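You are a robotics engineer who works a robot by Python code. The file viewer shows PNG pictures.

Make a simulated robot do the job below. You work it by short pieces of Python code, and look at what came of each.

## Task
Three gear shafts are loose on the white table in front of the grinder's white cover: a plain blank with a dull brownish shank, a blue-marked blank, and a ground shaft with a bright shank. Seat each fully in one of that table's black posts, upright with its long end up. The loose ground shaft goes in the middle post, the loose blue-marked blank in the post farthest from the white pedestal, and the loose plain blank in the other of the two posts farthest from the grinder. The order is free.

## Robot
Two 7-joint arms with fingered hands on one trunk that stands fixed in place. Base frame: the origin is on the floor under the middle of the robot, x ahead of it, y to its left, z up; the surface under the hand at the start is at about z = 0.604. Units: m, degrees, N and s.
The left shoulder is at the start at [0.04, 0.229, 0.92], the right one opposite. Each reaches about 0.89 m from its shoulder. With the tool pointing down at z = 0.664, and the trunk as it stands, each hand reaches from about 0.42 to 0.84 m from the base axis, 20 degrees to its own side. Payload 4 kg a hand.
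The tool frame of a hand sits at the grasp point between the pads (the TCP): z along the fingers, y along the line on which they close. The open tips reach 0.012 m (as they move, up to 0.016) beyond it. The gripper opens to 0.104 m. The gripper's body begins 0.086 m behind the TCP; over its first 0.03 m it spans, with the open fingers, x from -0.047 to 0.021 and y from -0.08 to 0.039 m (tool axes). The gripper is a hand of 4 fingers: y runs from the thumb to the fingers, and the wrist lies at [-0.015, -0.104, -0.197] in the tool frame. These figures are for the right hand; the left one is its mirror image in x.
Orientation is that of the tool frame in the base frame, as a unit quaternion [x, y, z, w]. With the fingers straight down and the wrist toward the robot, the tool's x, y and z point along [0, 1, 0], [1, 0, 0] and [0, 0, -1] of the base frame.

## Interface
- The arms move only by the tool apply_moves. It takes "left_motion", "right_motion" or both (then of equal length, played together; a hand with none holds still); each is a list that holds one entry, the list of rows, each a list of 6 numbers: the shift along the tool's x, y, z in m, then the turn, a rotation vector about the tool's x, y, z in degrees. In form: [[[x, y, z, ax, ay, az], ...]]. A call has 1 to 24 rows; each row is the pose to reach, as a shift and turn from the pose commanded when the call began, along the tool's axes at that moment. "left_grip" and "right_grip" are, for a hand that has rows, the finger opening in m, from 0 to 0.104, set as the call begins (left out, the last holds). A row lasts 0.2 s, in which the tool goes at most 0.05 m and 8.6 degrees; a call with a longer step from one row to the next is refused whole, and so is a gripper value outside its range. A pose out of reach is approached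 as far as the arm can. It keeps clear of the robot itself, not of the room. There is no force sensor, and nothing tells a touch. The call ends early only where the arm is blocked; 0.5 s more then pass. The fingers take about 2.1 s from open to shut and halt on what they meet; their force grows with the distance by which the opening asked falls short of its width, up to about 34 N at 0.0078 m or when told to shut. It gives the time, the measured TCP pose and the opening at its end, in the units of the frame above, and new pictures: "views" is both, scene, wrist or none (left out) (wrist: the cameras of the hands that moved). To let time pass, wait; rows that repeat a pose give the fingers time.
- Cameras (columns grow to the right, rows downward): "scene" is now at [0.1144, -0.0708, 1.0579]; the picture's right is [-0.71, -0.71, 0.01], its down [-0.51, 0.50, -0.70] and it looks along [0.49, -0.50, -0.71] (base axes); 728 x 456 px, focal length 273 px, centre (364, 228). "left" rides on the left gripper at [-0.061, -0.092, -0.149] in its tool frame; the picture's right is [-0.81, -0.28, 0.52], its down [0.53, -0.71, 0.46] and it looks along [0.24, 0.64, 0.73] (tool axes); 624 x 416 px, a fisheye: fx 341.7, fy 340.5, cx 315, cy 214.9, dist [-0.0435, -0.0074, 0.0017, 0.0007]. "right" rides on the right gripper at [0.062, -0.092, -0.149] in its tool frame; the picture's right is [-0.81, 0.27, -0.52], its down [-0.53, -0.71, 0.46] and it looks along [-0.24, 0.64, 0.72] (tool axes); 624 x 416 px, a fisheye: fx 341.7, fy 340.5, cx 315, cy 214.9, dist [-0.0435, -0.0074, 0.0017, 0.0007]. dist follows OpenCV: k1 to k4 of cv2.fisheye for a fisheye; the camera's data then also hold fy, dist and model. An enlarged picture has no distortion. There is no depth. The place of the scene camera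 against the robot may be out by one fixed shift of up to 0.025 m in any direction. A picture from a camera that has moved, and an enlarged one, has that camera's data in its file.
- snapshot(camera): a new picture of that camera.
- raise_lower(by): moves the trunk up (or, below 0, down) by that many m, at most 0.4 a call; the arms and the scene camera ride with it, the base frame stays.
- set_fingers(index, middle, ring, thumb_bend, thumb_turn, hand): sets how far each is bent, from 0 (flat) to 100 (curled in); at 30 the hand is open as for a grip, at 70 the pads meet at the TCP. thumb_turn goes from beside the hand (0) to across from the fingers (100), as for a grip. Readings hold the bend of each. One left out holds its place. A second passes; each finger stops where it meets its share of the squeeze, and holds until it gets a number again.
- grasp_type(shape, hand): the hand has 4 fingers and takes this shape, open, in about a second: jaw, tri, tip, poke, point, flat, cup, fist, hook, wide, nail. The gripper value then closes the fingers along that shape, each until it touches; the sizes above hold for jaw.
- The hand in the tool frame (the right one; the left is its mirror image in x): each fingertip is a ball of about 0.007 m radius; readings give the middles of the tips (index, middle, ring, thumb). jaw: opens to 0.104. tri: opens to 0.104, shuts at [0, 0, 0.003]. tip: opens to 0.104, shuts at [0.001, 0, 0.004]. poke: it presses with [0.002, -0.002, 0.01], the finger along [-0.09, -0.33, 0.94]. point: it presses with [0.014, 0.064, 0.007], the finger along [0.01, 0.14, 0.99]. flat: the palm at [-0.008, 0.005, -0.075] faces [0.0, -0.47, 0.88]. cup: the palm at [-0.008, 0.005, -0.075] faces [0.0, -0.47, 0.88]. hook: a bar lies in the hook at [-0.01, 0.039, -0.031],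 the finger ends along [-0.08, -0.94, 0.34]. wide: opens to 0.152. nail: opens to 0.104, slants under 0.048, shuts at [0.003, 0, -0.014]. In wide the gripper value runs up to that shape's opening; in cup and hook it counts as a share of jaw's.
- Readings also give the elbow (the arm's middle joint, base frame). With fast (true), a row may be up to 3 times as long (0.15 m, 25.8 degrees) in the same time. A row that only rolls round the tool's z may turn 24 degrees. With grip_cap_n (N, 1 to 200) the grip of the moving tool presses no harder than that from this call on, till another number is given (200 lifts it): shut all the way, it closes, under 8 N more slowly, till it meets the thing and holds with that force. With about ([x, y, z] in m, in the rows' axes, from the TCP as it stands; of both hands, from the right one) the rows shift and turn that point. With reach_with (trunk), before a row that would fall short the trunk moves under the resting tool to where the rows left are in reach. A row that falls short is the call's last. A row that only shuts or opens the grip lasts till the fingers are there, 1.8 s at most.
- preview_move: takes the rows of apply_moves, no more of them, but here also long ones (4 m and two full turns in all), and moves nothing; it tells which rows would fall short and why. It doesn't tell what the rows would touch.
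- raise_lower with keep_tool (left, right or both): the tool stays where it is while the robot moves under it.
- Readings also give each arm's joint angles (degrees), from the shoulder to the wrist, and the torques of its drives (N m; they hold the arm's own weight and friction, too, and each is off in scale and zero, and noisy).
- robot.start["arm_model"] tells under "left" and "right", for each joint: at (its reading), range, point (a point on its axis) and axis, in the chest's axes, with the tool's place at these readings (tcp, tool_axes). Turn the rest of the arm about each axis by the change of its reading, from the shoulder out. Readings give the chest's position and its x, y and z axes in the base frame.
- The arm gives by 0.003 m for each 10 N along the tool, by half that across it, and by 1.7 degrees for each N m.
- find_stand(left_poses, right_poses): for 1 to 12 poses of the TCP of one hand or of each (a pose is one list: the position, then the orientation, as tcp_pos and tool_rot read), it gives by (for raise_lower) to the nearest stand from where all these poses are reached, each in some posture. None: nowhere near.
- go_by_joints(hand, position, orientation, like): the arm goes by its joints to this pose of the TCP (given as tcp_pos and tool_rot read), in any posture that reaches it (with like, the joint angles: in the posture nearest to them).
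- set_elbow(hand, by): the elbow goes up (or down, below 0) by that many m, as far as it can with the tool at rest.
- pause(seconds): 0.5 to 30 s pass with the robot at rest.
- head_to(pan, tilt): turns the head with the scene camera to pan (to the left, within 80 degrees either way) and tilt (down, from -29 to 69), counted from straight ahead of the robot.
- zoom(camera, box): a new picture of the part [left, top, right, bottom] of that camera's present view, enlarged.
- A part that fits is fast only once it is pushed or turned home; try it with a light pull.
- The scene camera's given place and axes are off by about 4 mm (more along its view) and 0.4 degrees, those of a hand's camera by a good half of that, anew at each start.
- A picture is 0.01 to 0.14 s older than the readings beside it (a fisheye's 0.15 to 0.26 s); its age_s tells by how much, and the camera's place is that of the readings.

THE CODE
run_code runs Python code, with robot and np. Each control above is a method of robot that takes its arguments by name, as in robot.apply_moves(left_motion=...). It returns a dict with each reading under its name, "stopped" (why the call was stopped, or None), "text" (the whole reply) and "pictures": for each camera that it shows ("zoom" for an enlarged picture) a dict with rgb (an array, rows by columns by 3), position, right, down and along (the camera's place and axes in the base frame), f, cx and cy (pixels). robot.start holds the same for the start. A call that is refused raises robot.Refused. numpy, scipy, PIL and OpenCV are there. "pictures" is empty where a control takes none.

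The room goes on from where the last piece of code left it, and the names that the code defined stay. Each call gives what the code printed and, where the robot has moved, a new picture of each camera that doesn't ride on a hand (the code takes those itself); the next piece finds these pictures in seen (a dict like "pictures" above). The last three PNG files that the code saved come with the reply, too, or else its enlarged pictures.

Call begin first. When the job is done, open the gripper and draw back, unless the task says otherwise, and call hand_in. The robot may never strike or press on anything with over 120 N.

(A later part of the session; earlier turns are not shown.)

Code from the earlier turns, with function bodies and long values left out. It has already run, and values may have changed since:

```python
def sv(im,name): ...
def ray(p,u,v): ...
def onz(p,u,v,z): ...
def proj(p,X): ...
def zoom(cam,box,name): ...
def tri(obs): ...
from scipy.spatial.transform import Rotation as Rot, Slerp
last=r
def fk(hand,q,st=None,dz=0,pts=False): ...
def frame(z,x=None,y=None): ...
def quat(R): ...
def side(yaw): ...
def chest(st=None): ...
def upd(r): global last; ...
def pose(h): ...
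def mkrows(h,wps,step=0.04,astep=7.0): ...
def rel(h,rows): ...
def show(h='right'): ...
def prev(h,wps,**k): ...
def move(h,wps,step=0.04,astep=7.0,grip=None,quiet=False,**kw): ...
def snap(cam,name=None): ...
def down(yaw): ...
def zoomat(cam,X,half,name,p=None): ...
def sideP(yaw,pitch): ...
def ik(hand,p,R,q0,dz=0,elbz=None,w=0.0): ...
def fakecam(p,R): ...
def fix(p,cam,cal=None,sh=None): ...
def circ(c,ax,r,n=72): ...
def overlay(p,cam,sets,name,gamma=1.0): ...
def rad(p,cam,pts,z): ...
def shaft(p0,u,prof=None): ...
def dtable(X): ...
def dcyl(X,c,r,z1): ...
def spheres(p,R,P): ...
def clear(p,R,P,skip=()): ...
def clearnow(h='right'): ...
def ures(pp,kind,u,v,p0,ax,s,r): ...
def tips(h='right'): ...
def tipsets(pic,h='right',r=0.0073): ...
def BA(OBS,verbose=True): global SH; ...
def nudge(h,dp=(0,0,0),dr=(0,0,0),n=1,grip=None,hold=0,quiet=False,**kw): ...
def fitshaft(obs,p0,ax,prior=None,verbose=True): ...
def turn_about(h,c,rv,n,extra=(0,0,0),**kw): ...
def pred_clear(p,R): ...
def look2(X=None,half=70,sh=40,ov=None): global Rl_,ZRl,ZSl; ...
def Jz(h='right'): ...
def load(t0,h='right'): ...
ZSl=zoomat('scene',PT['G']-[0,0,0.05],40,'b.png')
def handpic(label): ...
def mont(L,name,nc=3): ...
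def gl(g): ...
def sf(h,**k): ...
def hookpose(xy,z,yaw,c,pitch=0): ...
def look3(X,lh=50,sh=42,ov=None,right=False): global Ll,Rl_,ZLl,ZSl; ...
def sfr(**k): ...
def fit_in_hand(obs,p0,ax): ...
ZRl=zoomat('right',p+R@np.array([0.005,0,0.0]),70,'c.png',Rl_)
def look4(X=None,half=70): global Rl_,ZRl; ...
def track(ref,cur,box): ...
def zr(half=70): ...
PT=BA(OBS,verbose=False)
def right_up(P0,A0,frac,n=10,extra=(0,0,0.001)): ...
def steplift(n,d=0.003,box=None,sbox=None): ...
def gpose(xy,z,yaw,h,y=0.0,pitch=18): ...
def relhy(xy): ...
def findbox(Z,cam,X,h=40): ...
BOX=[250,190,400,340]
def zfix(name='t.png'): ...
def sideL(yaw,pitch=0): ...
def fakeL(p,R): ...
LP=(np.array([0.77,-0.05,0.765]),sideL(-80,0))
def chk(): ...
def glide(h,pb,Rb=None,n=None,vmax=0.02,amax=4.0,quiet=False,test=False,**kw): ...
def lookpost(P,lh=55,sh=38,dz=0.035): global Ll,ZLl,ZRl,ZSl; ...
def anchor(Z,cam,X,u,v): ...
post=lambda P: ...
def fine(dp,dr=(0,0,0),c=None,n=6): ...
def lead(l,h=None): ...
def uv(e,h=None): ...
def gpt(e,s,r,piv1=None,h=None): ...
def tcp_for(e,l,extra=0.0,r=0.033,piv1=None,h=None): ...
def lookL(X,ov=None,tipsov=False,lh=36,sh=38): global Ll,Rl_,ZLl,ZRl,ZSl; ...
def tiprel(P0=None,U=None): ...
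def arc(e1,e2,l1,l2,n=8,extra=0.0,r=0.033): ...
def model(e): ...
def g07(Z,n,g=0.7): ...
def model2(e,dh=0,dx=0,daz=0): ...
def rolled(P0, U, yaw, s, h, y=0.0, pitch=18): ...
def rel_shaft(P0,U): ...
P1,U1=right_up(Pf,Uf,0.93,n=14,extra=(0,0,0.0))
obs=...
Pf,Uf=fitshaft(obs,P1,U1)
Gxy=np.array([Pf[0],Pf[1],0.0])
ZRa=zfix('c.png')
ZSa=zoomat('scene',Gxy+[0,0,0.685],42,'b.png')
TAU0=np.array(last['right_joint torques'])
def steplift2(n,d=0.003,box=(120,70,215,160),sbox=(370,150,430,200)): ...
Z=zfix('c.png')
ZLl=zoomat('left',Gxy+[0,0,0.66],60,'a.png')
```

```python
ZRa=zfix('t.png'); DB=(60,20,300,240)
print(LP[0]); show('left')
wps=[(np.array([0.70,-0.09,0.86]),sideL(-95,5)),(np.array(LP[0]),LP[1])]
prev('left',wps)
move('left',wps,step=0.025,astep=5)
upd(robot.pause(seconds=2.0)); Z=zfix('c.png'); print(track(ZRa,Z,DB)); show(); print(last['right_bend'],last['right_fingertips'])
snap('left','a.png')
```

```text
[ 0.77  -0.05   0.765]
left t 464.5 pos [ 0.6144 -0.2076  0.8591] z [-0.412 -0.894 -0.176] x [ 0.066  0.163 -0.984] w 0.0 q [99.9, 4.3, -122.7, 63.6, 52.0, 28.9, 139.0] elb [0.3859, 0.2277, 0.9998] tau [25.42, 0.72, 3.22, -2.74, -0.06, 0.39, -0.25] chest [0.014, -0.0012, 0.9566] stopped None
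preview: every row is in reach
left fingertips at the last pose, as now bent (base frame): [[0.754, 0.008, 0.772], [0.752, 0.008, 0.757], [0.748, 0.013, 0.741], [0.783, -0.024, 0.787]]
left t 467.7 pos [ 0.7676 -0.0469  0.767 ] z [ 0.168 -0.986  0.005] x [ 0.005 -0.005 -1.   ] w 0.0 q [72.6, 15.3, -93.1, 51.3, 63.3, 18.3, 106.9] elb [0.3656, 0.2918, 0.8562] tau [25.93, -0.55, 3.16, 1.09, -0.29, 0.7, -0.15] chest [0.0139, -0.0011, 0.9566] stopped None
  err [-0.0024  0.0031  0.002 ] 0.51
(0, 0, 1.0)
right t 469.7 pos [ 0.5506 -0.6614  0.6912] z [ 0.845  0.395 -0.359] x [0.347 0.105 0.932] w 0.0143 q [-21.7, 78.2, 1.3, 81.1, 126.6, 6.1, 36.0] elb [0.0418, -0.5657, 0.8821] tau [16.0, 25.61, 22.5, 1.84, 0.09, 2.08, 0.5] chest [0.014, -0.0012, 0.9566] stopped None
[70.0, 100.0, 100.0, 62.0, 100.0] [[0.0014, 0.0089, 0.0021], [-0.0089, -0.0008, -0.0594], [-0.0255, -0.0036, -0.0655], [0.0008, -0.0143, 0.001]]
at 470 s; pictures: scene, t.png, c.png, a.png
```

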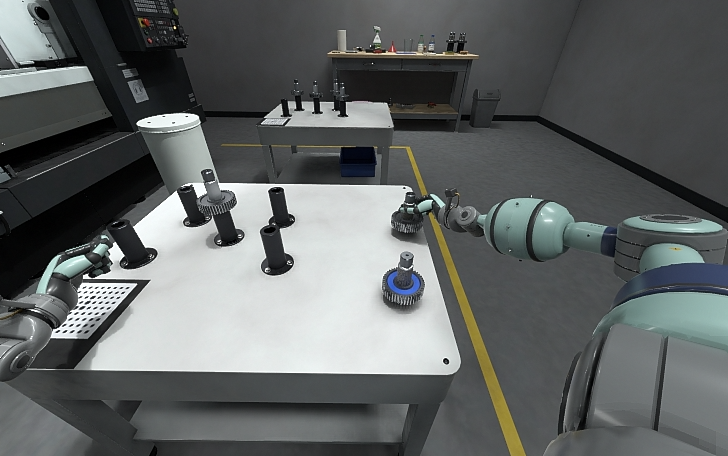

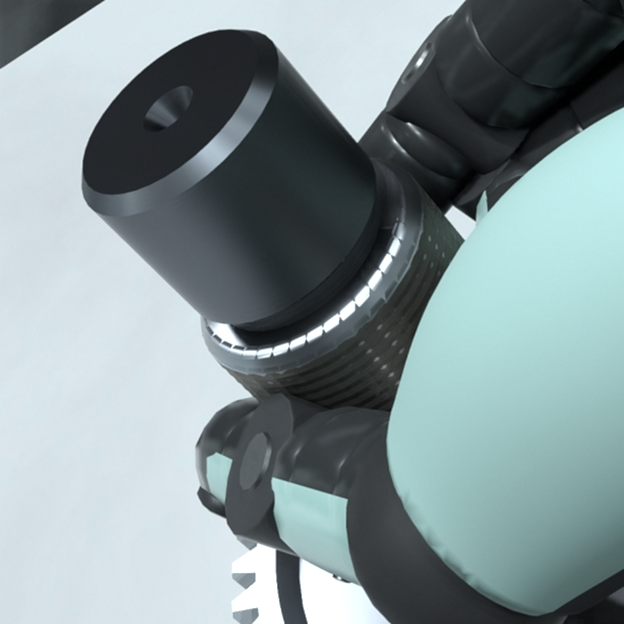

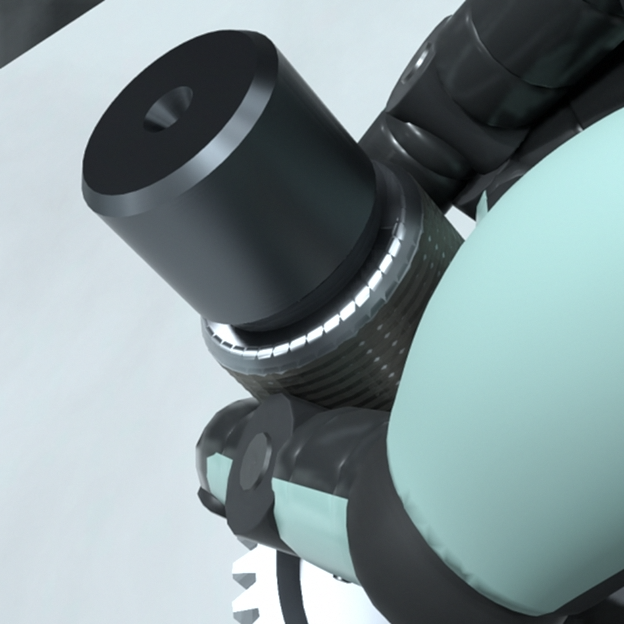

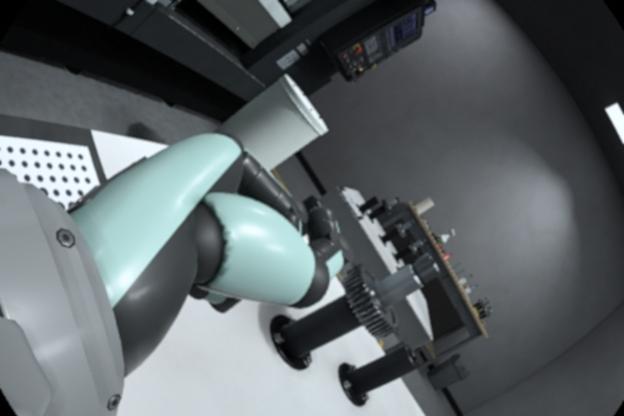

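```python
p,R=pose('right')
C=PT['C']
def yawed(R,d): return Rot.from_euler('z',d,degrees=True).as_matrix()@R
Rup=Rot.from_rotvec(np.cross(Uf,[0,0,1])).as_matrix()@R
for dy in [0,-5,-10]:
    Rt=yawed(Rup,dy); hv=Rt[:,2]*[1,1,0]; hv/=np.linalg.norm(hv)
    for z in [0.825,0.768]:
        pt=np.array([C[0],C[1],z])+0.016*hv
        for dz in [0,-0.06]:
            q,er,ea,PP=ik('right',pt,Rt,last['right_joint angles'],dz=dz,elbz=0.88+dz/2)
            print(dy,z,dz,np.round(q),round(er,4),round(ea,2),'d',np.linalg.norm(PP[5]-PP[1]).round(4),clear(pt,Rt,PP,skip=('C',)))
Rt=yawed(Rup,-7); hv=Rt[:,2]*[1,1,0]; hv/=np.linalg.norm(hv)
pt=np.array([C[0],C[1],0.825])+0.016*hv
prev('right',[(np.array([0.58,-0.64,0.80]),R),(pt,Rt),(pt-[0,0,0.058],Rt)])
```

```text
0 0.825 0 [  99.   29. -147.   38.  164.    8.   56.] 0.0087 6.51 d 0.6434 {'table': (0.207, 'hand')}
0 0.825 -0.06 [ 105.   29. -147.   38.  164.    2.   55.] 0.0118 8.24 d 0.6437 {'table': (0.207, 'hand')}
0 0.768 0 [  93.   26. -147.   34.  164.   11.   58.] 0.0063 4.56 d 0.6489 {'table': (0.15, 'hand'), 'D': (0.078, 'hand')}
0 0.768 -0.06 [ 100.   29. -147.   39.  164.    8.   56.] 0.0088 6.61 d 0.6432 {'table': (0.15, 'hand'), 'D': (0.078, 'hand')}
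-5 0.825 0 [  76.   -7.   69.   47.  150.   27. -142.] 0.0 0.0 d 0.6296 {'table': (0.201, 'upper')}
-5 0.825 -0.06 [  81.   -8.   69.   49.  144.   32. -138.] 0.0 0.0 d 0.6258 {'table': (0.171, 'upper')}
-5 0.768 0 [  73.   -6.   74.   42.  156.   20. -149.] 0.0 0.01 d 0.6384 {'table': (0.15, 'hand'), 'D': (0.071, 'hand')}
-5 0.768 -0.06 [  83.   -9.   85.   47.  147.   24. -155.] 0.0 0.0 d 0.6293 {'table': (0.15, 'hand'), 'D': (0.071, 'hand')}
-10 0.825 0 [ 62.  14.  -2.  47. 164.  39. -78.] 0.0001 0.01 d 0.6301 {'table': (0.14, 'upper')}
-10 0.825 -0.06 [ 66.  12.   3.  49. 164.  45. -85.] 0.0001 0.02 d 0.6263 {'table': (0.104, 'upper'), 'blue': (0.078, 'upper')}
-10 0.768 0 [ 59.  17. -13.  42. 164.  33. -65.] 0.0001 0.02 d 0.6389 {'table': (0.13, 'upper'), 'blue': (0.072, 'upper'), 'D': (0.065, 'fore')}
-10 0.768 -0.06 [ 62.  14.  -1.  47. 164.  39. -78.] 0.0001 0.02 d 0.6298 {'table': (0.081, 'upper'), 'blue': (0.066, 'upper'), 'D': (0.065, 'fore')}
preview: right hand would fall short: row 9, 10, 11, 12, 13, 14, 15 (row 9: joint 2, 5 at its end (1 is at the shoulder); short by 0.023 m and 1.0 degrees; another posture of the arm reaches the last pose; with reach_with the robot looks for a place from which the rows are in reach)
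right fingertips at the last pose, as now bent (base frame): [[0.877, -0.422, 0.77], [0.815, -0.431, 0.784], [0.803, -0.431, 0.77], [0.869, -0.4, 0.771]]
at 470 s; pictures: scene
```

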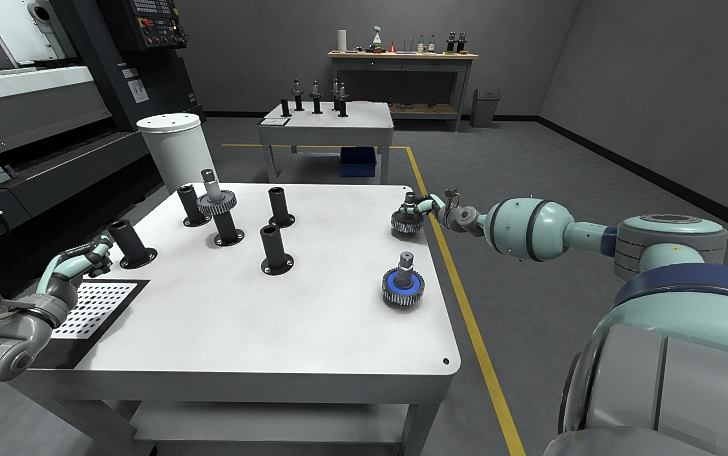

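```python
print([(j.get('range')) for j in robot.start['arm_model']['right']['joints']] if 'joints' in robot.start['arm_model']['right'] else robot.start['arm_model']['right'])
from scipy.spatial.transform import Slerp
def simpath(wps,q0,elb,n=8,skip=(),start=None):
    p0,R0=start or pose('right'); q=np.array(q0,float)
    for k,(p1,R1) in enumerate(wps):
        sl=Slerp([0,1],Rot.from_matrix([R0,R1]))
        for s in np.linspace(0,1,n+1)[1:]:
            pp=p0+(p1-p0)*s; RR=sl(s).as_matrix()
            q,er,ea,PP=ik('right',pp,RR,q,elbz=elb)
            if round(s*n)%2==0: print(k,pp.round(3),np.round(q),round(er,4),round(ea,1),'elb',PP[3].round(2),clear(pp,RR,PP,skip=skip))
        p0,R0=p1,R1
    return q
for elb in (0.94,):
    simpath([(np.array([0.58,-0.64,0.80]),R),(pt,Rt),(pt-[0,0,0.058],Rt)],[60,86,-75,78,131,-4,49],elb,skip=('C',))
```

```text
{'at': [49.21, 129.1, -32.88, 120.53, 118.71, -58.27, 6.77], 'range': [[-66.0, 170.0], [-23.0, 147.0], [-147.0, 147.0], [2.0, 144.0], [-164.0, 164.0], [-115.0, 115.0], [-172.0, 172.0]], 'point': [[0.0278, -0.1579, 0.0007], [0.0278, -0.2289, 0.0007], [-0.0221, -0.3091, 0.0427], [-0.1124, -0.5067, 0.1518], [-0.0119, -0.5222, 0.1797], [0.2002, -0.5009, 0.2043], [0.2344, -0.5008, 0.1613]], 'axis': [[0.0, -1.0, 0.0], [-0.6432, 0.0, -0.7657], [-0.4829, -0.7761, 0.4056], [-0.15, 0.5297, 0.8348], [0.9884, 0.0994, 0.1145], [0.0916, -0.9932, 0.0712], [0.6225, 0.0013, -0.7826]], 'slides': [False, False, False, False, False, False, False], 'tcp': [0.3097, -0.4856, 0.0099], 'tool_axes': [[0.0006, 1.0, 0.0022], [0.9997, -0.0007, 0.0262], [0.0262, 0.0022, -0.9997]]}
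0 [ 0.558 -0.656  0.718] [  83.   90. -113.   84.  122.   14.   54.] 0.0 0.0 elb [ 0.08 -0.57  0.94] {'table': (0.099, 'hand')}
0 [ 0.565 -0.651  0.746] [ 101.   92. -125.   86.  143.   10.   31.] 0.0 0.0 elb [ 0.07 -0.58  0.94] {'table': (0.126, 'hand')}
0 [ 0.573 -0.645  0.773] [ 68.  93. -88.  88. 164.  10.  10.] 0.0 0.0 elb [ 0.07 -0.58  0.95] {'table': (0.154, 'hand')}
0 [ 0.58 -0.64  0.8 ] [ 10.  96. -32.  90. 164.  11.  16.] 0.0 0.0 elb [ 0.08 -0.57  0.98] {'table': (0.181, 'hand')}
1 [ 0.654 -0.584  0.806] [-43. 112.  11.  88. 164.  23.  33.] 0.0001 0.1 elb [ 0.17 -0.55  1.03] {'table': (0.187, 'hand')}
1 [ 0.727 -0.528  0.812] [-53. 143.  -3.  82. 164.  31.  70.] 0.0002 0.1 elb [ 0.29 -0.44  1.09] {'table': (0.194, 'hand')}
1 [ 0.801 -0.472  0.819] [-63. 147.   8.  66. 164.  23.  70.] 0.0068 6.4 elb [ 0.33 -0.41  1.06] {'table': (0.2, 'hand')}
1 [ 0.874 -0.416  0.825] [-66. 147.  19.  61. 164.  16.  63.] 0.047 13.3 elb [ 0.34 -0.41  1.04] {'table': (0.207, 'hand')}
2 [ 0.874 -0.416  0.81 ] [-66. 147.  18.  62. 164.  17.  64.] 0.0528 13.2 elb [ 0.34 -0.41  1.04] {'table': (0.192, 'hand')}
2 [ 0.874 -0.416  0.796] [-66. 147.  17.  63. 164.  18.  64.] 0.0589 13.1 elb [ 0.34 -0.41  1.04] {'table': (0.178, 'hand')}
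2 [ 0.874 -0.416  0.781] [-66. 147.  16.  64. 164.  18.  65.] 0.0653 13.1 elb [ 0.34 -0.41  1.04] {'table': (0.163, 'hand'), 'D': (0.08, 'hand')}
2 [ 0.874 -0.416  0.767] [-66. 147.  16.  65. 164.  19.  65.] 0.072 13.2 elb [ 0.34 -0.41  1.04] {'table': (0.149, 'hand'), 'D': (0.068, 'hand')}
at 470 s; pictures: none, as the robot has not moved
```

```python
p,R=pose('right')
for name,wps in {
 'A':[(np.array([0.76,-0.55,0.70]),yawed(Rup,-10)),(np.array([0.79,-0.52,0.825]),Rt),(pt,Rt),(pt-[0,0,0.058],Rt)],
 'B':[(np.array([0.66,-0.62,0.70]),yawed(Rup,-20)),(np.array([0.76,-0.54,0.825]),yawed(Rup,-20)),(pt,Rt),(pt-[0,0,0.058],Rt)],
 'C':[(np.array([0.72,-0.60,0.70]),yawed(Rup,-20)),(np.array([0.79,-0.52,0.825]),yawed(Rup,-20)),(pt,yawed(Rup,-12)),(pt-[0,0,0.058],yawed(Rup,-12))],
 }.items():
    print(name); prev('right',wps,step=0.025)
for e in (0.86,0.9,0.94,0.98):
    q,er,ea,PP=ik('right',pt,Rt,[85,35,-90,45,130,-20,45],elbz=e); print(e,np.round(q),round(er,4),round(ea,2),PP[3].round(3),clear(pt,Rt,PP,skip=('C',)))
    q,er,ea,PP=ik('right',pt-[0,0,0.058],Rt,q,elbz=e); print('   ',np.round(q),round(er,4),round(ea,2),PP[3].round(3),clear(pt-[0,0,0.058],Rt,PP,skip=('C',)))
```

```text
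A
preview: right hand would fall short: row 9, 10, 11, 12, 13, 14, 15, 16, 17, 18, 19, 20, 21, 22, 23, 24 (row 9: joint 3, 5 at its end (1 is at the shoulder); short by 0.013 m and 1.0 degrees; another posture of the arm reaches the last pose; with reach_with the robot looks for a place from which the rows are in reach)
right fingertips at the last pose, as now bent (base frame): [[0.877, -0.422, 0.77], [0.815, -0.431, 0.784], [0.803, -0.431, 0.77], [0.869, -0.4, 0.771]]
B
preview: right hand would fall short: row 4, 5, 6, 7, 8, 9, 10, 11, 12, 13, 14, 15, 16, 17, 18, 19, 20, 21, 22, 23 (row 4: joint 5 at its end (1 is at the shoulder); short by 0.018 m and 3.0 degrees; another posture of the arm reaches the last pose; with reach_with the robot looks for a place from which the rows are in reach)
right fingertips at the last pose, as now bent (base frame): [[0.877, -0.422, 0.77], [0.815, -0.431, 0.784], [0.803, -0.431, 0.77], [0.869, -0.4, 0.771]]
C
preview: right hand would fall short: row 6, 7, 8, 9, 10, 11, 12, 13, 14, 15, 16, 17, 18, 19, 20, 21, 22, 23, 24 (row 6: joint 3, 5 at its end (1 is at the shoulder); short by 0.015 m and 2.0 degrees; another posture of the arm reaches the last pose; with reach_with the robot looks for a place from which the rows are in reach)
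right fingertips at the last pose, as now bent (base frame): [[0.876, -0.422, 0.77], [0.813, -0.426, 0.784], [0.801, -0.425, 0.77], [0.87, -0.4, 0.771]]
0.86 [ 69.  31. -48.  47.   8. -38. 128.] 0.0 0.0 [ 0.348 -0.386  0.86 ] {'table': (0.182, 'upper'), 'blue': (0.071, 'upper')}
    [ 70.  31. -65.  42.   7. -32. 144.] 0.0 0.0 [ 0.348 -0.385  0.86 ] {'table': (0.149, 'hand'), 'blue': (0.071, 'upper'), 'D': (0.067, 'fore')}
0.9 [ 79.  35. -76.  47.  17. -36. 144.] 0.0 0.0 [ 0.348 -0.404  0.9  ] {'table': (0.207, 'hand')}
    [ 81.  33. -95.  42.  15. -30. 163.] 0.0 0.0 [ 0.355 -0.391  0.9  ] {'table': (0.149, 'hand'), 'D': (0.067, 'fore')}
0.94 [  89.   35. -102.   47.   25.  -33.  159.] 0.0 0.0 [ 0.353 -0.405  0.94 ] {'table': (0.207, 'hand')}
    [  86.   32. -109.   42.   19.  -29.  172.] 0.0 0.01 [ 0.36  -0.388  0.918] {'table': (0.149, 'hand'), 'D': (0.068, 'fore')}
0.98 [  97.   33. -123.   47.   30.  -29.  172.] 0.0 0.01 [ 0.358 -0.394  0.97 ] {'table': (0.207, 'hand')}
    [  86.   32. -109.   42.   19.  -29.  172.] 0.0 0.03 [ 0.36  -0.388  0.918] {'table': (0.149, 'hand'), 'D': (0.068, 'hand')}
at 470 s; pictures: scene
```

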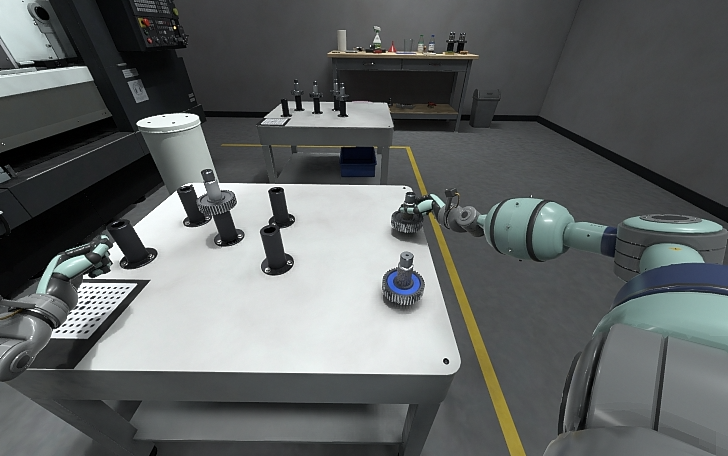

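```python
p,R=pose('right'); qn=np.array(last['right_joint angles'])
def scan(pp,RR,q0,es):
    q=np.array(q0,float)
    for e in es:
        q,er,ea,PP=ik('right',pp,RR,q,elbz=e); print('  e',e,np.round(q),round(er,4),round(ea,1),PP[3].round(2),clear(pp,RR,PP))
print('here, elbow down'); scan(p,R,qn,[0.88,0.86,0.84,0.82,0.80,0.77,0.74])
print('here, elbow up'); scan(p,R,qn,[0.9,0.92,0.94,0.96,1.0])
print('neg branch'); scan(p,R,[-20,60,20,80,0,-20,150],[0.72,0.76,0.8,0.84,0.88])
for dy in (-10,-20,10):
    print('yaw',dy); scan(p,yawed(R,dy),qn,[0.86,0.88,0.90,0.93])
print('higher'); scan(p+[0,0,0.1],R,[-20,70,10,85,30,-20,130],[0.80,0.85,0.9,0.95])
```

```text
here, elbow down
  e 0.88 [-21.  78.   1.  81. 127.   6.  36.] 0.0 0.0 [ 0.06 -0.57  0.88] {'table': (0.072, 'hand')}
  e 0.86 [-21.  74.   5.  81. 164.   4.  -6.] 0.0 0.0 [ 0.05 -0.56  0.86] {'table': (0.072, 'hand')}
  e 0.84 [-21.  74.   5.  81. 164.   4.  -6.] 0.0 0.0 [ 0.05 -0.56  0.86] {'table': (0.072, 'hand')}
  e 0.82 [-21.  74.   5.  81. 164.   4.  -6.] 0.0 0.0 [ 0.05 -0.56  0.86] {'table': (0.072, 'hand')}
  e 0.8 [-21.  74.   5.  81. 164.   4.  -6.] 0.0001 0.0 [ 0.05 -0.56  0.86] {'table': (0.072, 'hand')}
  e 0.77 [-20.  74.   5.  81. 164.   4.  -6.] 0.0001 0.1 [ 0.05 -0.56  0.86] {'table': (0.072, 'hand')}
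  e 0.74 [-20.  74.   5.  81. 164.   4.  -6.] 0.0001 0.1 [ 0.05 -0.56  0.86] {'table': (0.072, 'hand')}
here, elbow up
  e 0.9 [-20.  83.  -5.  81. 115.  10.  53.] 0.0 0.0 [ 0.07 -0.57  0.9 ] {'table': (0.072, 'hand')}
  e 0.92 [-10.  87. -21.  81. 112.  14.  61.] 0.0 0.0 [ 0.08 -0.57  0.92] {'table': (0.072, 'hand')}
  e 0.94 [  99.   88. -135.   81.  111.   19.   67.] 0.0 0.0 [ 0.09 -0.57  0.94] {'table': (0.072, 'hand')}
  e 0.96 [ 110.   88. -147.   81.  111.   19.   68.] 0.0 0.0 [ 0.09 -0.57  0.94] {'table': (0.072, 'hand')}
  e 1.0 [ 110.   88. -147.   81.  111.   19.   68.] 0.0 0.0 [ 0.09 -0.57  0.94] {'table': (0.072, 'hand')}
neg branch
  e 0.72 [ -3.  45.  29.  81.  65. -31.  54.] 0.0 0.0 [ 0.07 -0.48  0.72] {'table': (0.072, 'hand')}
  e 0.76 [-10.  54.  22.  81.  69. -21.  63.] 0.0 0.0 [ 0.05 -0.52  0.76] {'table': (0.072, 'hand')}
  e 0.8 [-15.  62.  15.  81.  67. -12.  76.] 0.0 0.0 [ 0.04 -0.54  0.8 ] {'table': (0.072, 'hand')}
  e 0.84 [-19.  70.   9.  81.  42.  -5. 111.] 0.0 0.0 [ 0.04 -0.56  0.84] {'table': (0.072, 'hand')}
  e 0.88 [-21.  74.   5.  81. -14.  -4. 172.] 0.0 0.0 [ 0.05 -0.56  0.86] {'table': (0.072, 'hand')}
yaw -10
  e 0.86 [-23.  77.   3.  88. 164.  21.   0.] 0.0 0.0 [ 0.05 -0.57  0.87] {'table': (0.072, 'hand')}
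  e 0.88 [-23.  78.   1.  88. 162.  21.   5.] 0.0 0.0 [ 0.05 -0.57  0.88] {'table': (0.072, 'hand')}
  e 0.9 [-22.  83.  -4.  88. 156.  23.  16.] 0.0 0.0 [ 0.06 -0.57  0.9 ] {'table': (0.072, 'hand')}
  e 0.93 [ 11.  89. -44.  88. 149.  26.  30.] 0.0 0.0 [ 0.08 -0.57  0.93] {'table': (0.072, 'hand')}
yaw -20
  e 0.86 [ 25.  87. -57.  93. 164.  39.  18.] 0.0002 0.2 [ 0.09 -0.57  0.92] {'table': (0.072, 'hand'), 'blue': (0.047, 'fore')}
  e 0.88 [ 31.  87. -63.  93. 164.  39.  19.] 0.0001 0.1 [ 0.09 -0.57  0.92] {'table': (0.072, 'hand'), 'blue': (0.047, 'fore')}
  e 0.9 [ 38.  87. -70.  93. 164.  39.  19.] 0.0001 0.1 [ 0.09 -0.57  0.93] {'table': (0.072, 'hand'), 'blue': (0.047, 'fore')}
  e 0.93 [ 56.  88. -89.  93. 164.  39.  20.] 0.0 0.0 [ 0.09 -0.57  0.93] {'table': (0.072, 'hand'), 'blue': (0.047, 'fore')}
yaw 10
  e 0.86 [-12.  74.  -1.  72. 164. -13. -10.] 0.0 0.0 [ 0.06 -0.56  0.86] {'table': (0.073, 'hand')}
  e 0.88 [-12.  74.  -1.  72. 164. -13. -10.] 0.0 0.0 [ 0.06 -0.56  0.86] {'table': (0.073, 'hand')}
  e 0.9 [-12.  74.  -1.  72. 164. -13. -10.] 0.0 0.0 [ 0.06 -0.56  0.86] {'table': (0.073, 'hand')}
  e 0.93 [-12.  74.  -1.  72. 164. -13. -10.] 0.0001 0.0 [ 0.06 -0.56  0.86] {'table': (0.073, 'hand')}
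higher
  e 0.8 [-13.  61.  30.  89.  63. -31.  78.] 0.0 0.0 [ 0.04 -0.54  0.8 ] {'table': (0.172, 'hand')}
  e 0.85 [-26.  70.  30.  89.  62. -21.  89.] 0.0 0.0 [ 0.03 -0.56  0.85] {'table': (0.172, 'hand')}
  e 0.9 [-45.  78.  39.  89.  54. -12. 108.] 0.0 0.0 [ 0.03 -0.57  0.9 ] {'table': (0.172, 'hand')}
  e 0.95 [-66.  81.  54.  89.  37.  -8. 131.] 0.0 0.0 [ 0.04 -0.57  0.93] {'table': (0.172, 'hand')}
at 470 s; pictures: none, as the robot has not moved
```

```python
p,R=pose('right')
for dy in (2,3,4,6,8,12):
  for up in (0.0,0.03):
    wps=[(p+[0,0,up],yawed(R,dy)),(p+[0,0,0.125],yawed(R,dy)),(pt,Rt),(pt-[0,0,0.058],Rt)]
    rows=rel('right',mkrows('right',wps,0.028,7))
    t=robot.preview_move(right_motion=[rows[:24]])['text']; print(dy,up,len(rows),t[:150].replace('\n',' '))
```

```text
2 0.0 24 right hand would fall short: row 16, 17, 18, 19, 20, 21, 22, 23, 24 (row 16: joint 2, 5 at its end (1 is at the shoulder); short by 0.029 m and 1.0 de
2 0.03 24 right hand would fall short: row 16, 17, 18, 19, 20, 21, 22, 23, 24 (row 16: joint 2, 5 at its end (1 is at the shoulder); short by 0.029 m and 1.0 de
3 0.0 24 every row is in reach right fingertips at the last pose, as now bent (base frame): [[0.877, -0.422, 0.77], [0.815, -0.431, 0.784], [0.803, -0.431, 0.7
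3 0.03 24 every row is in reach right fingertips at the last pose, as now bent (base frame): [[0.877, -0.422, 0.77], [0.815, -0.431, 0.784], [0.803, -0.431, 0.7
4 0.0 24 every row is in reach right fingertips at the last pose, as now bent (base frame): [[0.877, -0.422, 0.77], [0.815, -0.431, 0.784], [0.803, -0.431, 0.7
4 0.03 24 every row is in reach right fingertips at the last pose, as now bent (base frame): [[0.877, -0.422, 0.77], [0.815, -0.431, 0.784], [0.803, -0.431, 0.7
6 0.0 24 every row is in reach right fingertips at the last pose, as now bent (base frame): [[0.877, -0.422, 0.77], [0.815, -0.431, 0.784], [0.803, -0.431, 0.7
6 0.03 24 every row is in reach right fingertips at the last pose, as now bent (base frame): [[0.877, -0.422, 0.77], [0.815, -0.431, 0.784], [0.803, -0.431, 0.7
8 0.0 25 right hand would fall short: row 14, 15, 16, 17, 18, 19, 20, 21, 22, 23, 24 (row 14: joint 1, 7 at its end (1 is at the shoulder); short by 0.027 m an
8 0.03 24 right hand would fall short: row 13, 14, 15, 16, 17, 18, 19, 20, 21, 22, 23, 24 (row 13: joint 1, 7 at its end (1 is at the shoulder); short by 0.028 
12 0.0 25 every row is in reach right fingertips at the last pose, as now bent (base frame): [[0.877, -0.422, 0.789], [0.815, -0.431, 0.803], [0.802, -0.431, 0.
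12 0.03 24 every row is in reach right fingertips at the last pose, as now bent (base frame): [[0.877, -0.422, 0.77], [0.815, -0.431, 0.784], [0.803, -0.431, 0.7
at 470 s; pictures: scene
```

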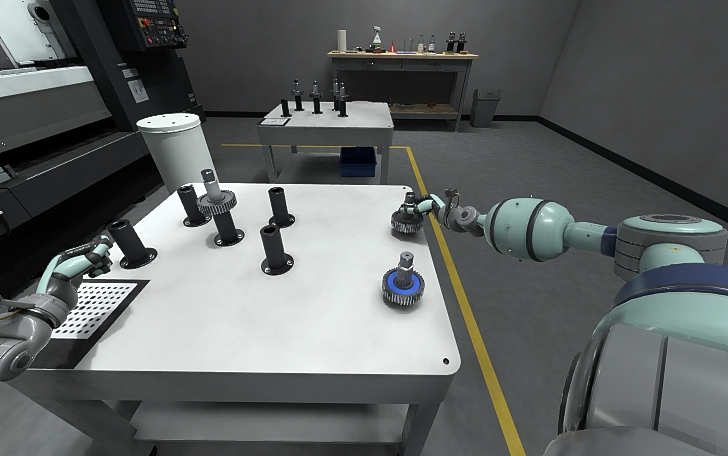

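```python
p,R=pose('right')
glide('right',p+[0,0,0.004],yawed(R,4),n=8)
p,R=pose('right')
glide('right',p+[0,0,0.03],R,n=12)
upd(robot.pause(seconds=0.5)); Z=zfix('c.png'); print(track(ZRa,Z,DB),last['right_gripper_width'])
p,R=pose('right')
prev('right',[(np.array([p[0],p[1],0.815]),R),(pt,Rt),(pt-[0,0,0.058],Rt)],step=0.028)
```

```text
right t 471.7 pos [ 0.5498 -0.6613  0.6953] z [ 0.814  0.458 -0.356] x [0.336 0.129 0.933] w 0.0143 q [-18.0, 71.0, 8.6, 77.8, 122.2, -6.2, 30.0] elb [0.035, -0.5543, 0.8464] tau [16.48, 26.37, 22.84, 4.4, 0.78, 1.8, 0.45] chest [0.0139, -0.0011, 0.9566] stopped None
right t 475.1 pos [ 0.5498 -0.6601  0.7273] z [ 0.814  0.458 -0.356] x [0.336 0.129 0.933] w 0.0142 q [-29.7, 77.4, 16.3, 81.7, 124.0, -3.0, 35.7] elb [0.0312, -0.5692, 0.8885] tau [16.57, 24.04, 22.92, 2.15, 0.53, 2.03, 0.52] chest [0.0138, -0.0014, 0.956] stopped None
(1, -1, 0.74) 0.0142
preview: every row is in reach
right fingertips at the last pose, as now bent (base frame): [[0.879, -0.424, 0.766], [0.817, -0.433, 0.781], [0.805, -0.433, 0.767], [0.871, -0.403, 0.769]]
at 476 s; pictures: scene, c.png
```

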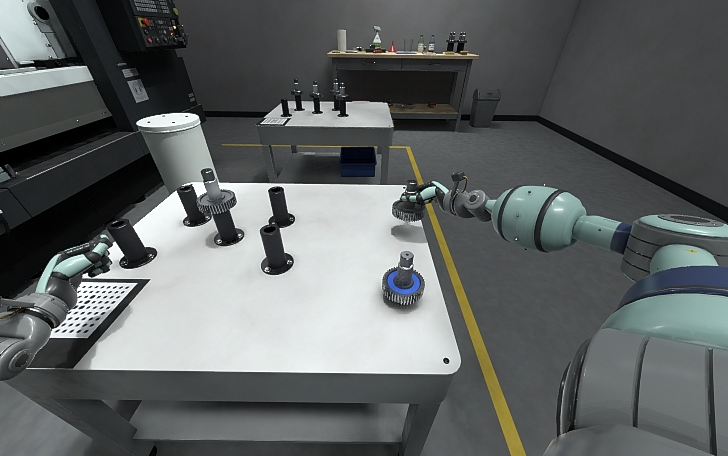

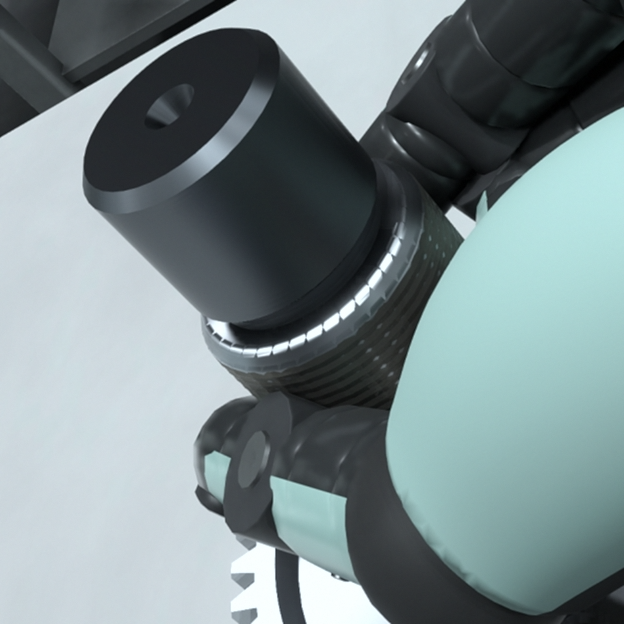

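```python
upd(robot.set_elbow(hand='right',by=-0.04)); show(); clearnow()
upd(robot.pause(seconds=0.5)); Z=zfix('c.png'); print(track(ZRa,Z,DB),last['right_gripper_width'])
p,R=pose('right')
w1=np.array([0.60,-0.63,0.80])
prev('right',[(w1,R),(pt,Rt),(pt-[0,0,0.058],Rt)],step=0.028)
simpath([(w1,R),(pt,Rt)],last['right_joint angles'],0.86,skip=('C',))
```

```text
right t 477.1 pos [ 0.5486 -0.66    0.7282] z [ 0.813  0.458 -0.358] x [0.339 0.127 0.932] w 0.0142 q [-19.9, 68.7, 18.1, 81.5, 91.4, -12.6, 57.7] elb [0.028, -0.5533, 0.8376] tau [15.24, 25.66, 23.21, 5.76, 0.7, 2.74, 0.54] chest [0.0132, -0.0007, 0.9572] stopped None
clear {'table': (0.109, 'hand')}
(1, -1, 0.73) 0.0142
preview: every row is in reach
right fingertips at the last pose, as now bent (base frame): [[0.881, -0.424, 0.766], [0.818, -0.433, 0.78], [0.806, -0.433, 0.766], [0.872, -0.403, 0.768]]
0 [ 0.561 -0.653  0.746] [-21.  73.  16.  83.  84. -10.  70.] 0.0 0.0 elb [ 0.05 -0.56  0.86] {'table': (0.127, 'hand')}
0 [ 0.574 -0.645  0.764] [-16.  73.  14.  84.  75. -14.  79.] 0.0 0.0 elb [ 0.06 -0.56  0.86] {'table': (0.145, 'hand')}
0 [ 0.587 -0.638  0.782] [-10.  74.  12.  84.  70. -17.  84.] 0.0 0.0 elb [ 0.06 -0.56  0.86] {'table': (0.163, 'hand')}
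0 [ 0.6  -0.63  0.8 ] [ -4.  74.   8.  85.  66. -21.  87.] 0.0 0.0 elb [ 0.08 -0.56  0.86] {'table': (0.181, 'hand')}
1 [ 0.669 -0.577  0.806] [ 30.  71. -25.  84.  38. -26. 116.] 0.0 0.0 elb [ 0.14 -0.55  0.86] {'table': (0.187, 'hand')}
1 [ 0.737 -0.523  0.812] [ 52.  62. -47.  79.  25. -33. 129.] 0.0 0.0 elb [ 0.21 -0.52  0.86] {'table': (0.191, 'upper'), 'blue': (0.075, 'fore')}
1 [ 0.806 -0.47   0.819] [ 64.  49. -55.  67.  17. -38. 133.] 0.0 0.0 elb [ 0.28 -0.47  0.86] {'table': (0.181, 'upper')}
1 [ 0.874 -0.416  0.825] [ 69.  30. -47.  47.   8. -38. 127.] 0.0 0.0 elb [ 0.35 -0.38  0.86] {'table': (0.182, 'upper'), 'blue': (0.072, 'upper')}
at 478 s; pictures: scene, c.png
```

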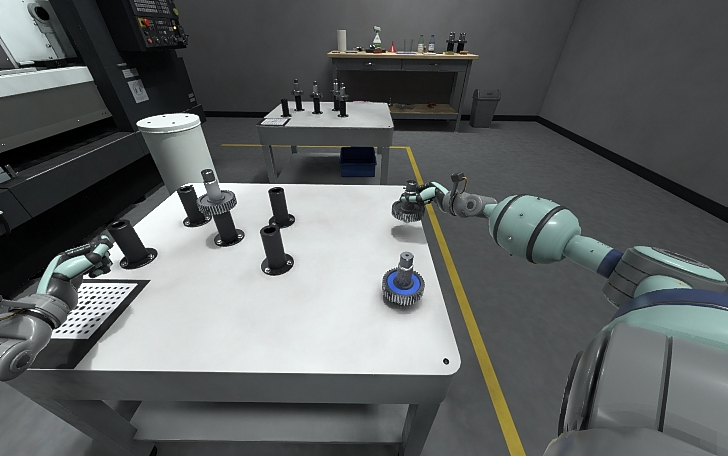

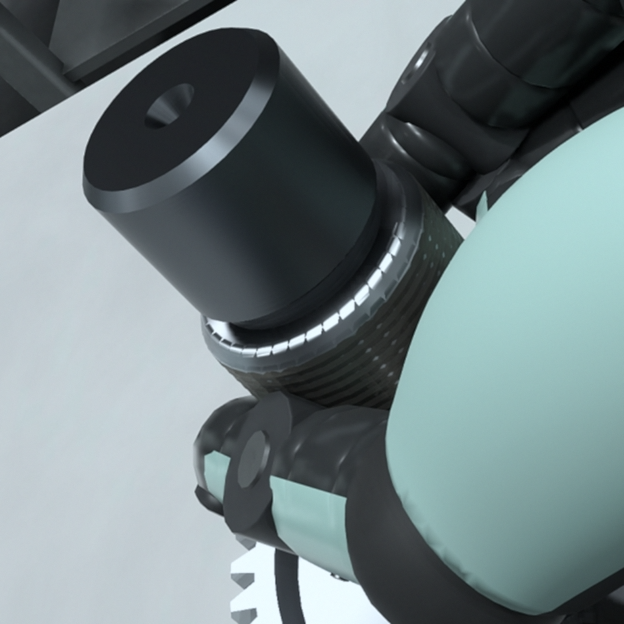

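```python
glide('right',w1,R,vmax=0.012); clearnow()
w2=np.array([0.68,-0.57,0.82])
glide('right',w2,yawed(Rup,0),vmax=0.015); clearnow()
upd(robot.pause(seconds=0.5)); Z=zfix('c.png'); print(track(ZRa,Z,DB),last['right_gripper_width'])
```

```text
right t 481.1 pos [ 0.6012 -0.6302  0.8   ] z [ 0.813  0.459 -0.358] x [0.337 0.131 0.932] w 0.0144 q [-2.6, 71.2, 10.3, 85.0, 66.2, -23.1, 83.8] elb [0.0658, -0.5573, 0.8477] tau [18.89, 26.2, 23.44, 6.23, 0.17, 2.9, 0.49] chest [0.0147, -0.0018, 0.9548] stopped None
clear {'table': (0.181, 'hand')}
right t 483.7 pos [ 0.681 -0.57   0.82 ] z [ 0.845  0.385 -0.372] x [0.35  0.128 0.928] w 0.0143 q [26.3, 56.4, -3.8, 85.1, 36.6, -39.7, 96.6] elb [0.1502, -0.5145, 0.7966] tau [24.95, 20.46, 19.83, 11.08, -0.49, 2.73, 0.52] chest [0.015, -0.0017, 0.9548] stopped None
clear {'table': (0.136, 'upper'), 'blue': (0.068, 'fore')}
(100, 323, 0.53) 0.0143
at 484 s; pictures: scene, c.png
```

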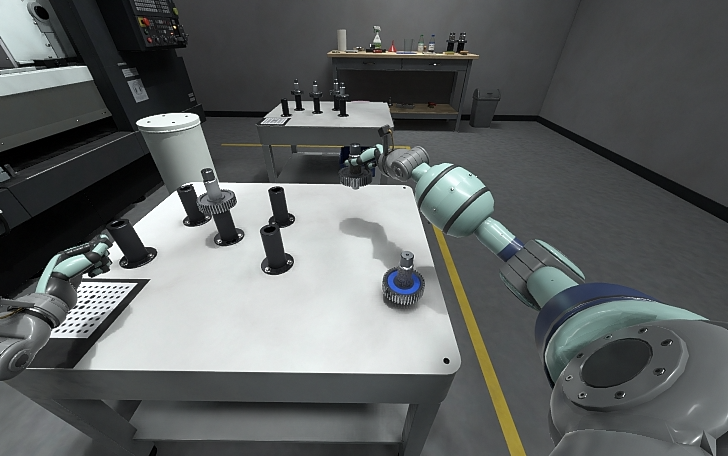

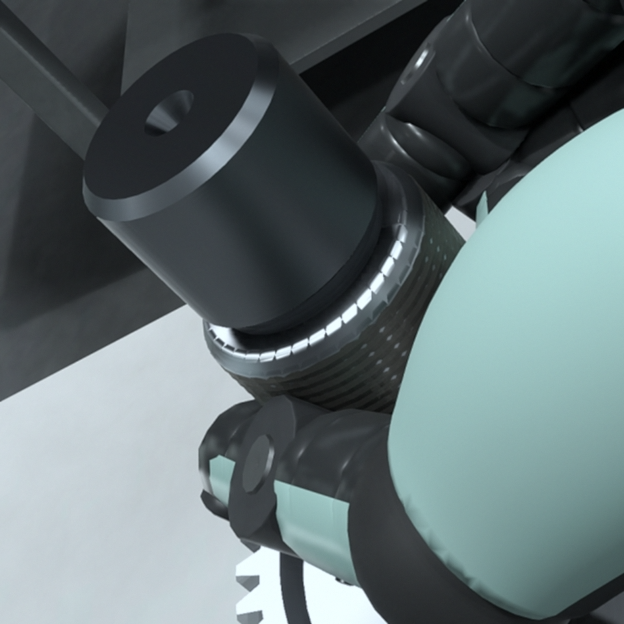

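```python
upd(robot.set_elbow(hand='right',by=0.10)); show(); clearnow()
w3=np.array([0.75,-0.515,0.825])
glide('right',w3,yawed(Rup,-3),vmax=0.015); clearnow()
if last['right_elbow'][2]<0.885:
    upd(robot.set_elbow(hand='right',by=float(0.91-last['right_elbow'][2]))); show(); clearnow()
upd(robot.pause(seconds=0.5)); Z=zfix('c.png'); print(last['right_gripper_width'])
prev('right',[(pt,Rt),(pt-[0,0,0.058],Rt)],step=0.02)
```

```text
right t 486.0 pos [ 0.6813 -0.5697  0.8197] z [ 0.845  0.385 -0.372] x [0.35  0.128 0.928] w 0.0142 q [48.8, 75.2, -49.4, 85.0, 30.5, -26.6, 131.0] elb [0.1373, -0.5571, 0.8966] tau [24.85, 15.53, 24.23, 2.59, -0.97, 1.8, 0.45] chest [0.0152, -0.0008, 0.9564] stopped None
clear {'table': (0.202, 'hand')}
right t 488.5 pos [ 0.7496 -0.5155  0.8249] z [ 0.866  0.339 -0.367] x [0.349 0.115 0.93 ] w 0.0142 q [56.5, 60.8, -49.8, 78.6, 22.3, -36.9, 130.7] elb [0.2098, -0.517, 0.8712] tau [29.25, 12.09, 21.89, 5.78, -1.61, 1.89, 0.5] chest [0.0158, -0.0014, 0.9556] stopped None
clear {'table': (0.191, 'upper')}
right t 489.6 pos [ 0.7492 -0.5151  0.8244] z [ 0.866  0.339 -0.367] x [0.349 0.115 0.93 ] w 0.0142 q [69.9, 64.3, -71.7, 78.6, 20.2, -33.8, 144.3] elb [0.2092, -0.5282, 0.9088] tau [30.09, 8.2, 22.95, 2.14, -1.72, 1.31, 0.47] chest [0.0157, -0.0008, 0.9588] stopped None
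clear {'table': (0.206, 'hand')}
0.0142
preview: every row is in reach
right fingertips at the last pose, as now bent (base frame): [[0.878, -0.424, 0.768], [0.816, -0.433, 0.782], [0.804, -0.433, 0.768], [0.871, -0.402, 0.77]]
at 490 s; pictures: scene, c.png
```

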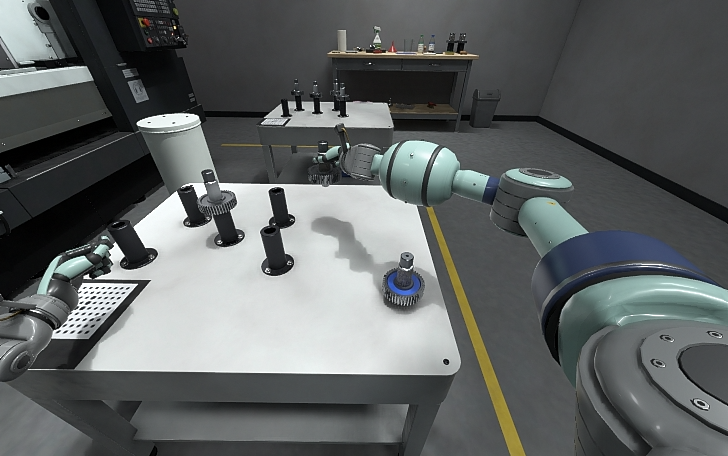

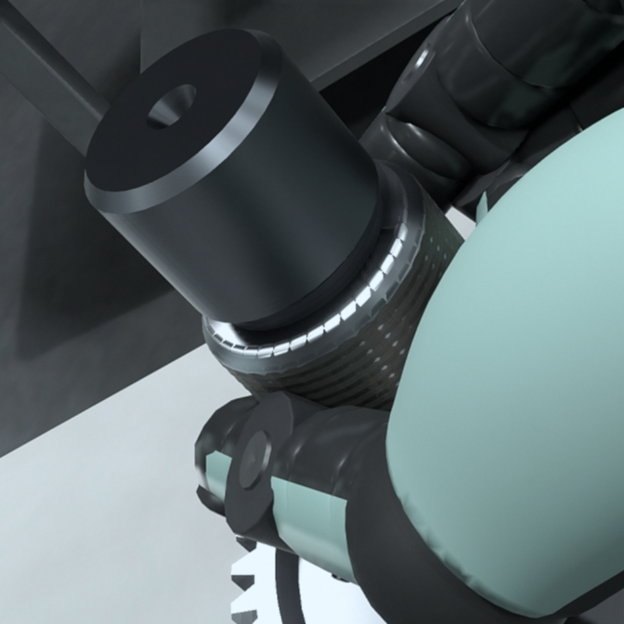

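```python
glide('right',(pose('right')[0]+pt)/2,yawed(Rup,-5),vmax=0.015); clearnow()
glide('right',pt,Rt,vmax=0.012); clearnow()
upd(robot.head_to(pan=-22,tilt=25))
lookpost(C,lh=42,sh=36,dz=0.04)
print(last['right_gripper_width'])
```

```text
right t 493.0 pos [ 0.8102 -0.4669  0.8257] z [ 0.876  0.31  -0.369] x [0.356 0.1   0.929] w 0.0138 q [73.1, 51.2, -71.6, 67.4, 17.8, -37.9, 143.5] elb [0.2732, -0.4802, 0.8985] tau [34.25, 5.82, 20.32, 3.37, -1.9, 1.32, 0.47] chest [0.0155, -0.0015, 0.9599] stopped None
clear {'table': (0.207, 'hand')}
right t 495.6 pos [ 0.875  -0.4145  0.8254] z [ 0.886  0.28  -0.369] x [0.362 0.078 0.929] w 0.0136 q [77.7, 34.8, -72.5, 47.5, 16.4, -36.9, 142.3] elb [0.3361, -0.4011, 0.8989] tau [39.51, 3.43, 14.93, 4.26, -1.95, 1.34, 0.48] chest [0.0153, -0.0015, 0.9559] stopped None
clear {'table': (0.207, 'hand')}
0.0136
at 497 s; pictures: scene, a.png, b.png, c.png
```

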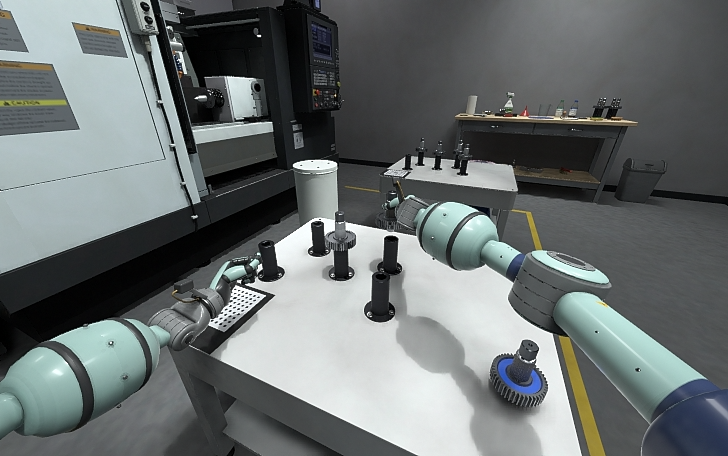

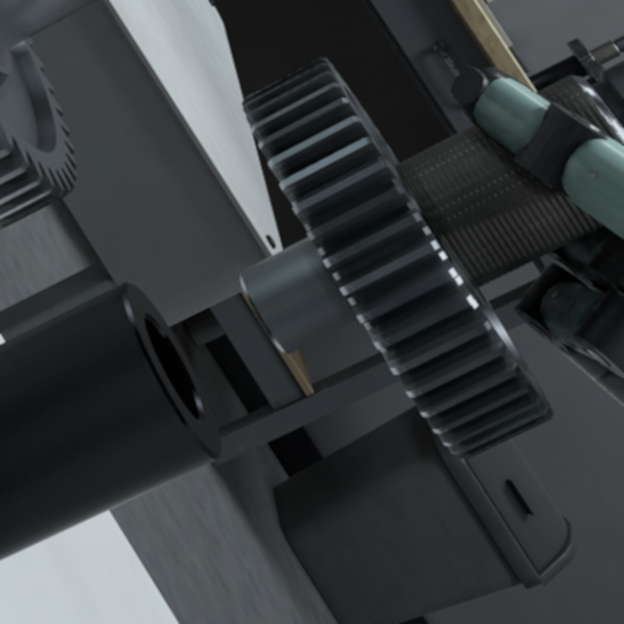

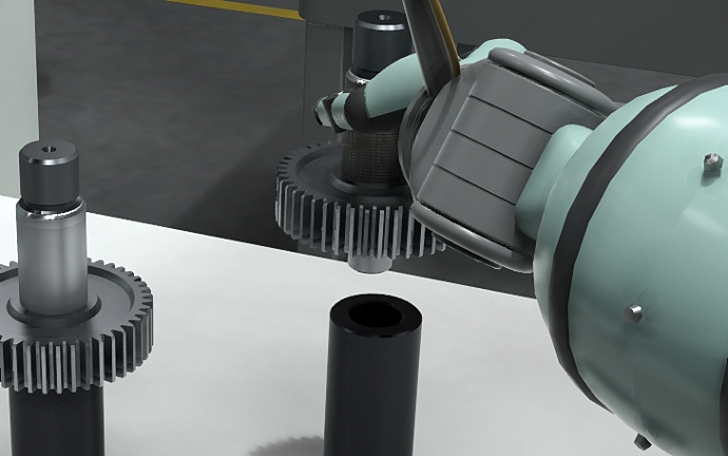

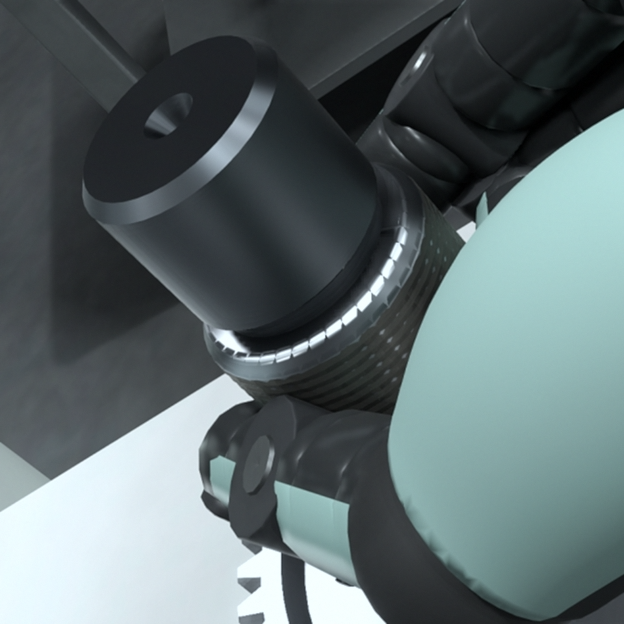

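```python
AL=anchor(ZLl,'left',C,172,368); AS=anchor(ZSl,'scene',C,375.5,314.5)
p,R=pose('right'); hv=R[:,2]*[1,1,0]; hv/=np.linalg.norm(hv)
obs=[(AL,'raw','sil',243,272,0.002,0.011),(AL,'raw','sil',286,352,0.002,0.011),(AL,'raw','sil',305,238,0.02,0.011),
(AL,'raw','circ',245,100,0.025,0.0465),(AL,'raw','circ',460,457,0.025,0.0465),(AL,'raw','circ',326,58,0.051,0.0465),(AL,'raw','circ',552,413,0.051,0.0465),(AL,'raw','circ',343,290,0.025,0.0465),
(AL,'raw','sil',420,155,0.06,0.0165),(AL,'raw','sil',490,280,0.06,0.0165),
(AS,'raw','pt',384,17,0.127,0),(AS,'raw','sil',348,262,0.002,0.011),(AS,'raw','sil',393,264,0.002,0.011),(AS,'raw','circ',370,273,0.0,0.010),(AS,'raw','circ',277,177,0.051,0.0465),(AS,'raw','circ',275,215,0.025,0.0465),(ZRl,'right','pt',168,114,0.127,0)]
Pf,Uf=fitshaft(obs,p-0.016*hv-[0,0,0.078],[0,0,1]); print('foot-post',(Pf-C).round(4)); rel_shaft(Pf,Uf)
overlay(AL,'raw',shaft(Pf,Uf)+post(C),'a.png',0.7); overlay(AS,'raw',shaft(Pf,Uf)+post(C),'b.png',0.7); overlay(ZRl,'right',shaft(Pf,Uf),'c.png',0.7)
```

```text
anchor left 0.68
anchor scene 0.12
p0 [ 0.8594 -0.416   0.7455] axis [ 0.032 -0.021  0.999] tilt 2.2 res [-0.4 -0.7 -0.  -0.9 -0.5 -0.9 -1.5  0.3 -0.7 -0.2 -0.2  0.1 -0.8 -0.5
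  0.9  0.1 -2.6 -1.2 -0.   0.5 -0.4]
foot-post [0.0005 0.0051 0.0288]
s 0.0805 h -0.0134 y -0.0007 axis in tool [ 0.938  0.    -0.347]
at 497 s; pictures: a.png, b.png, c.png
```

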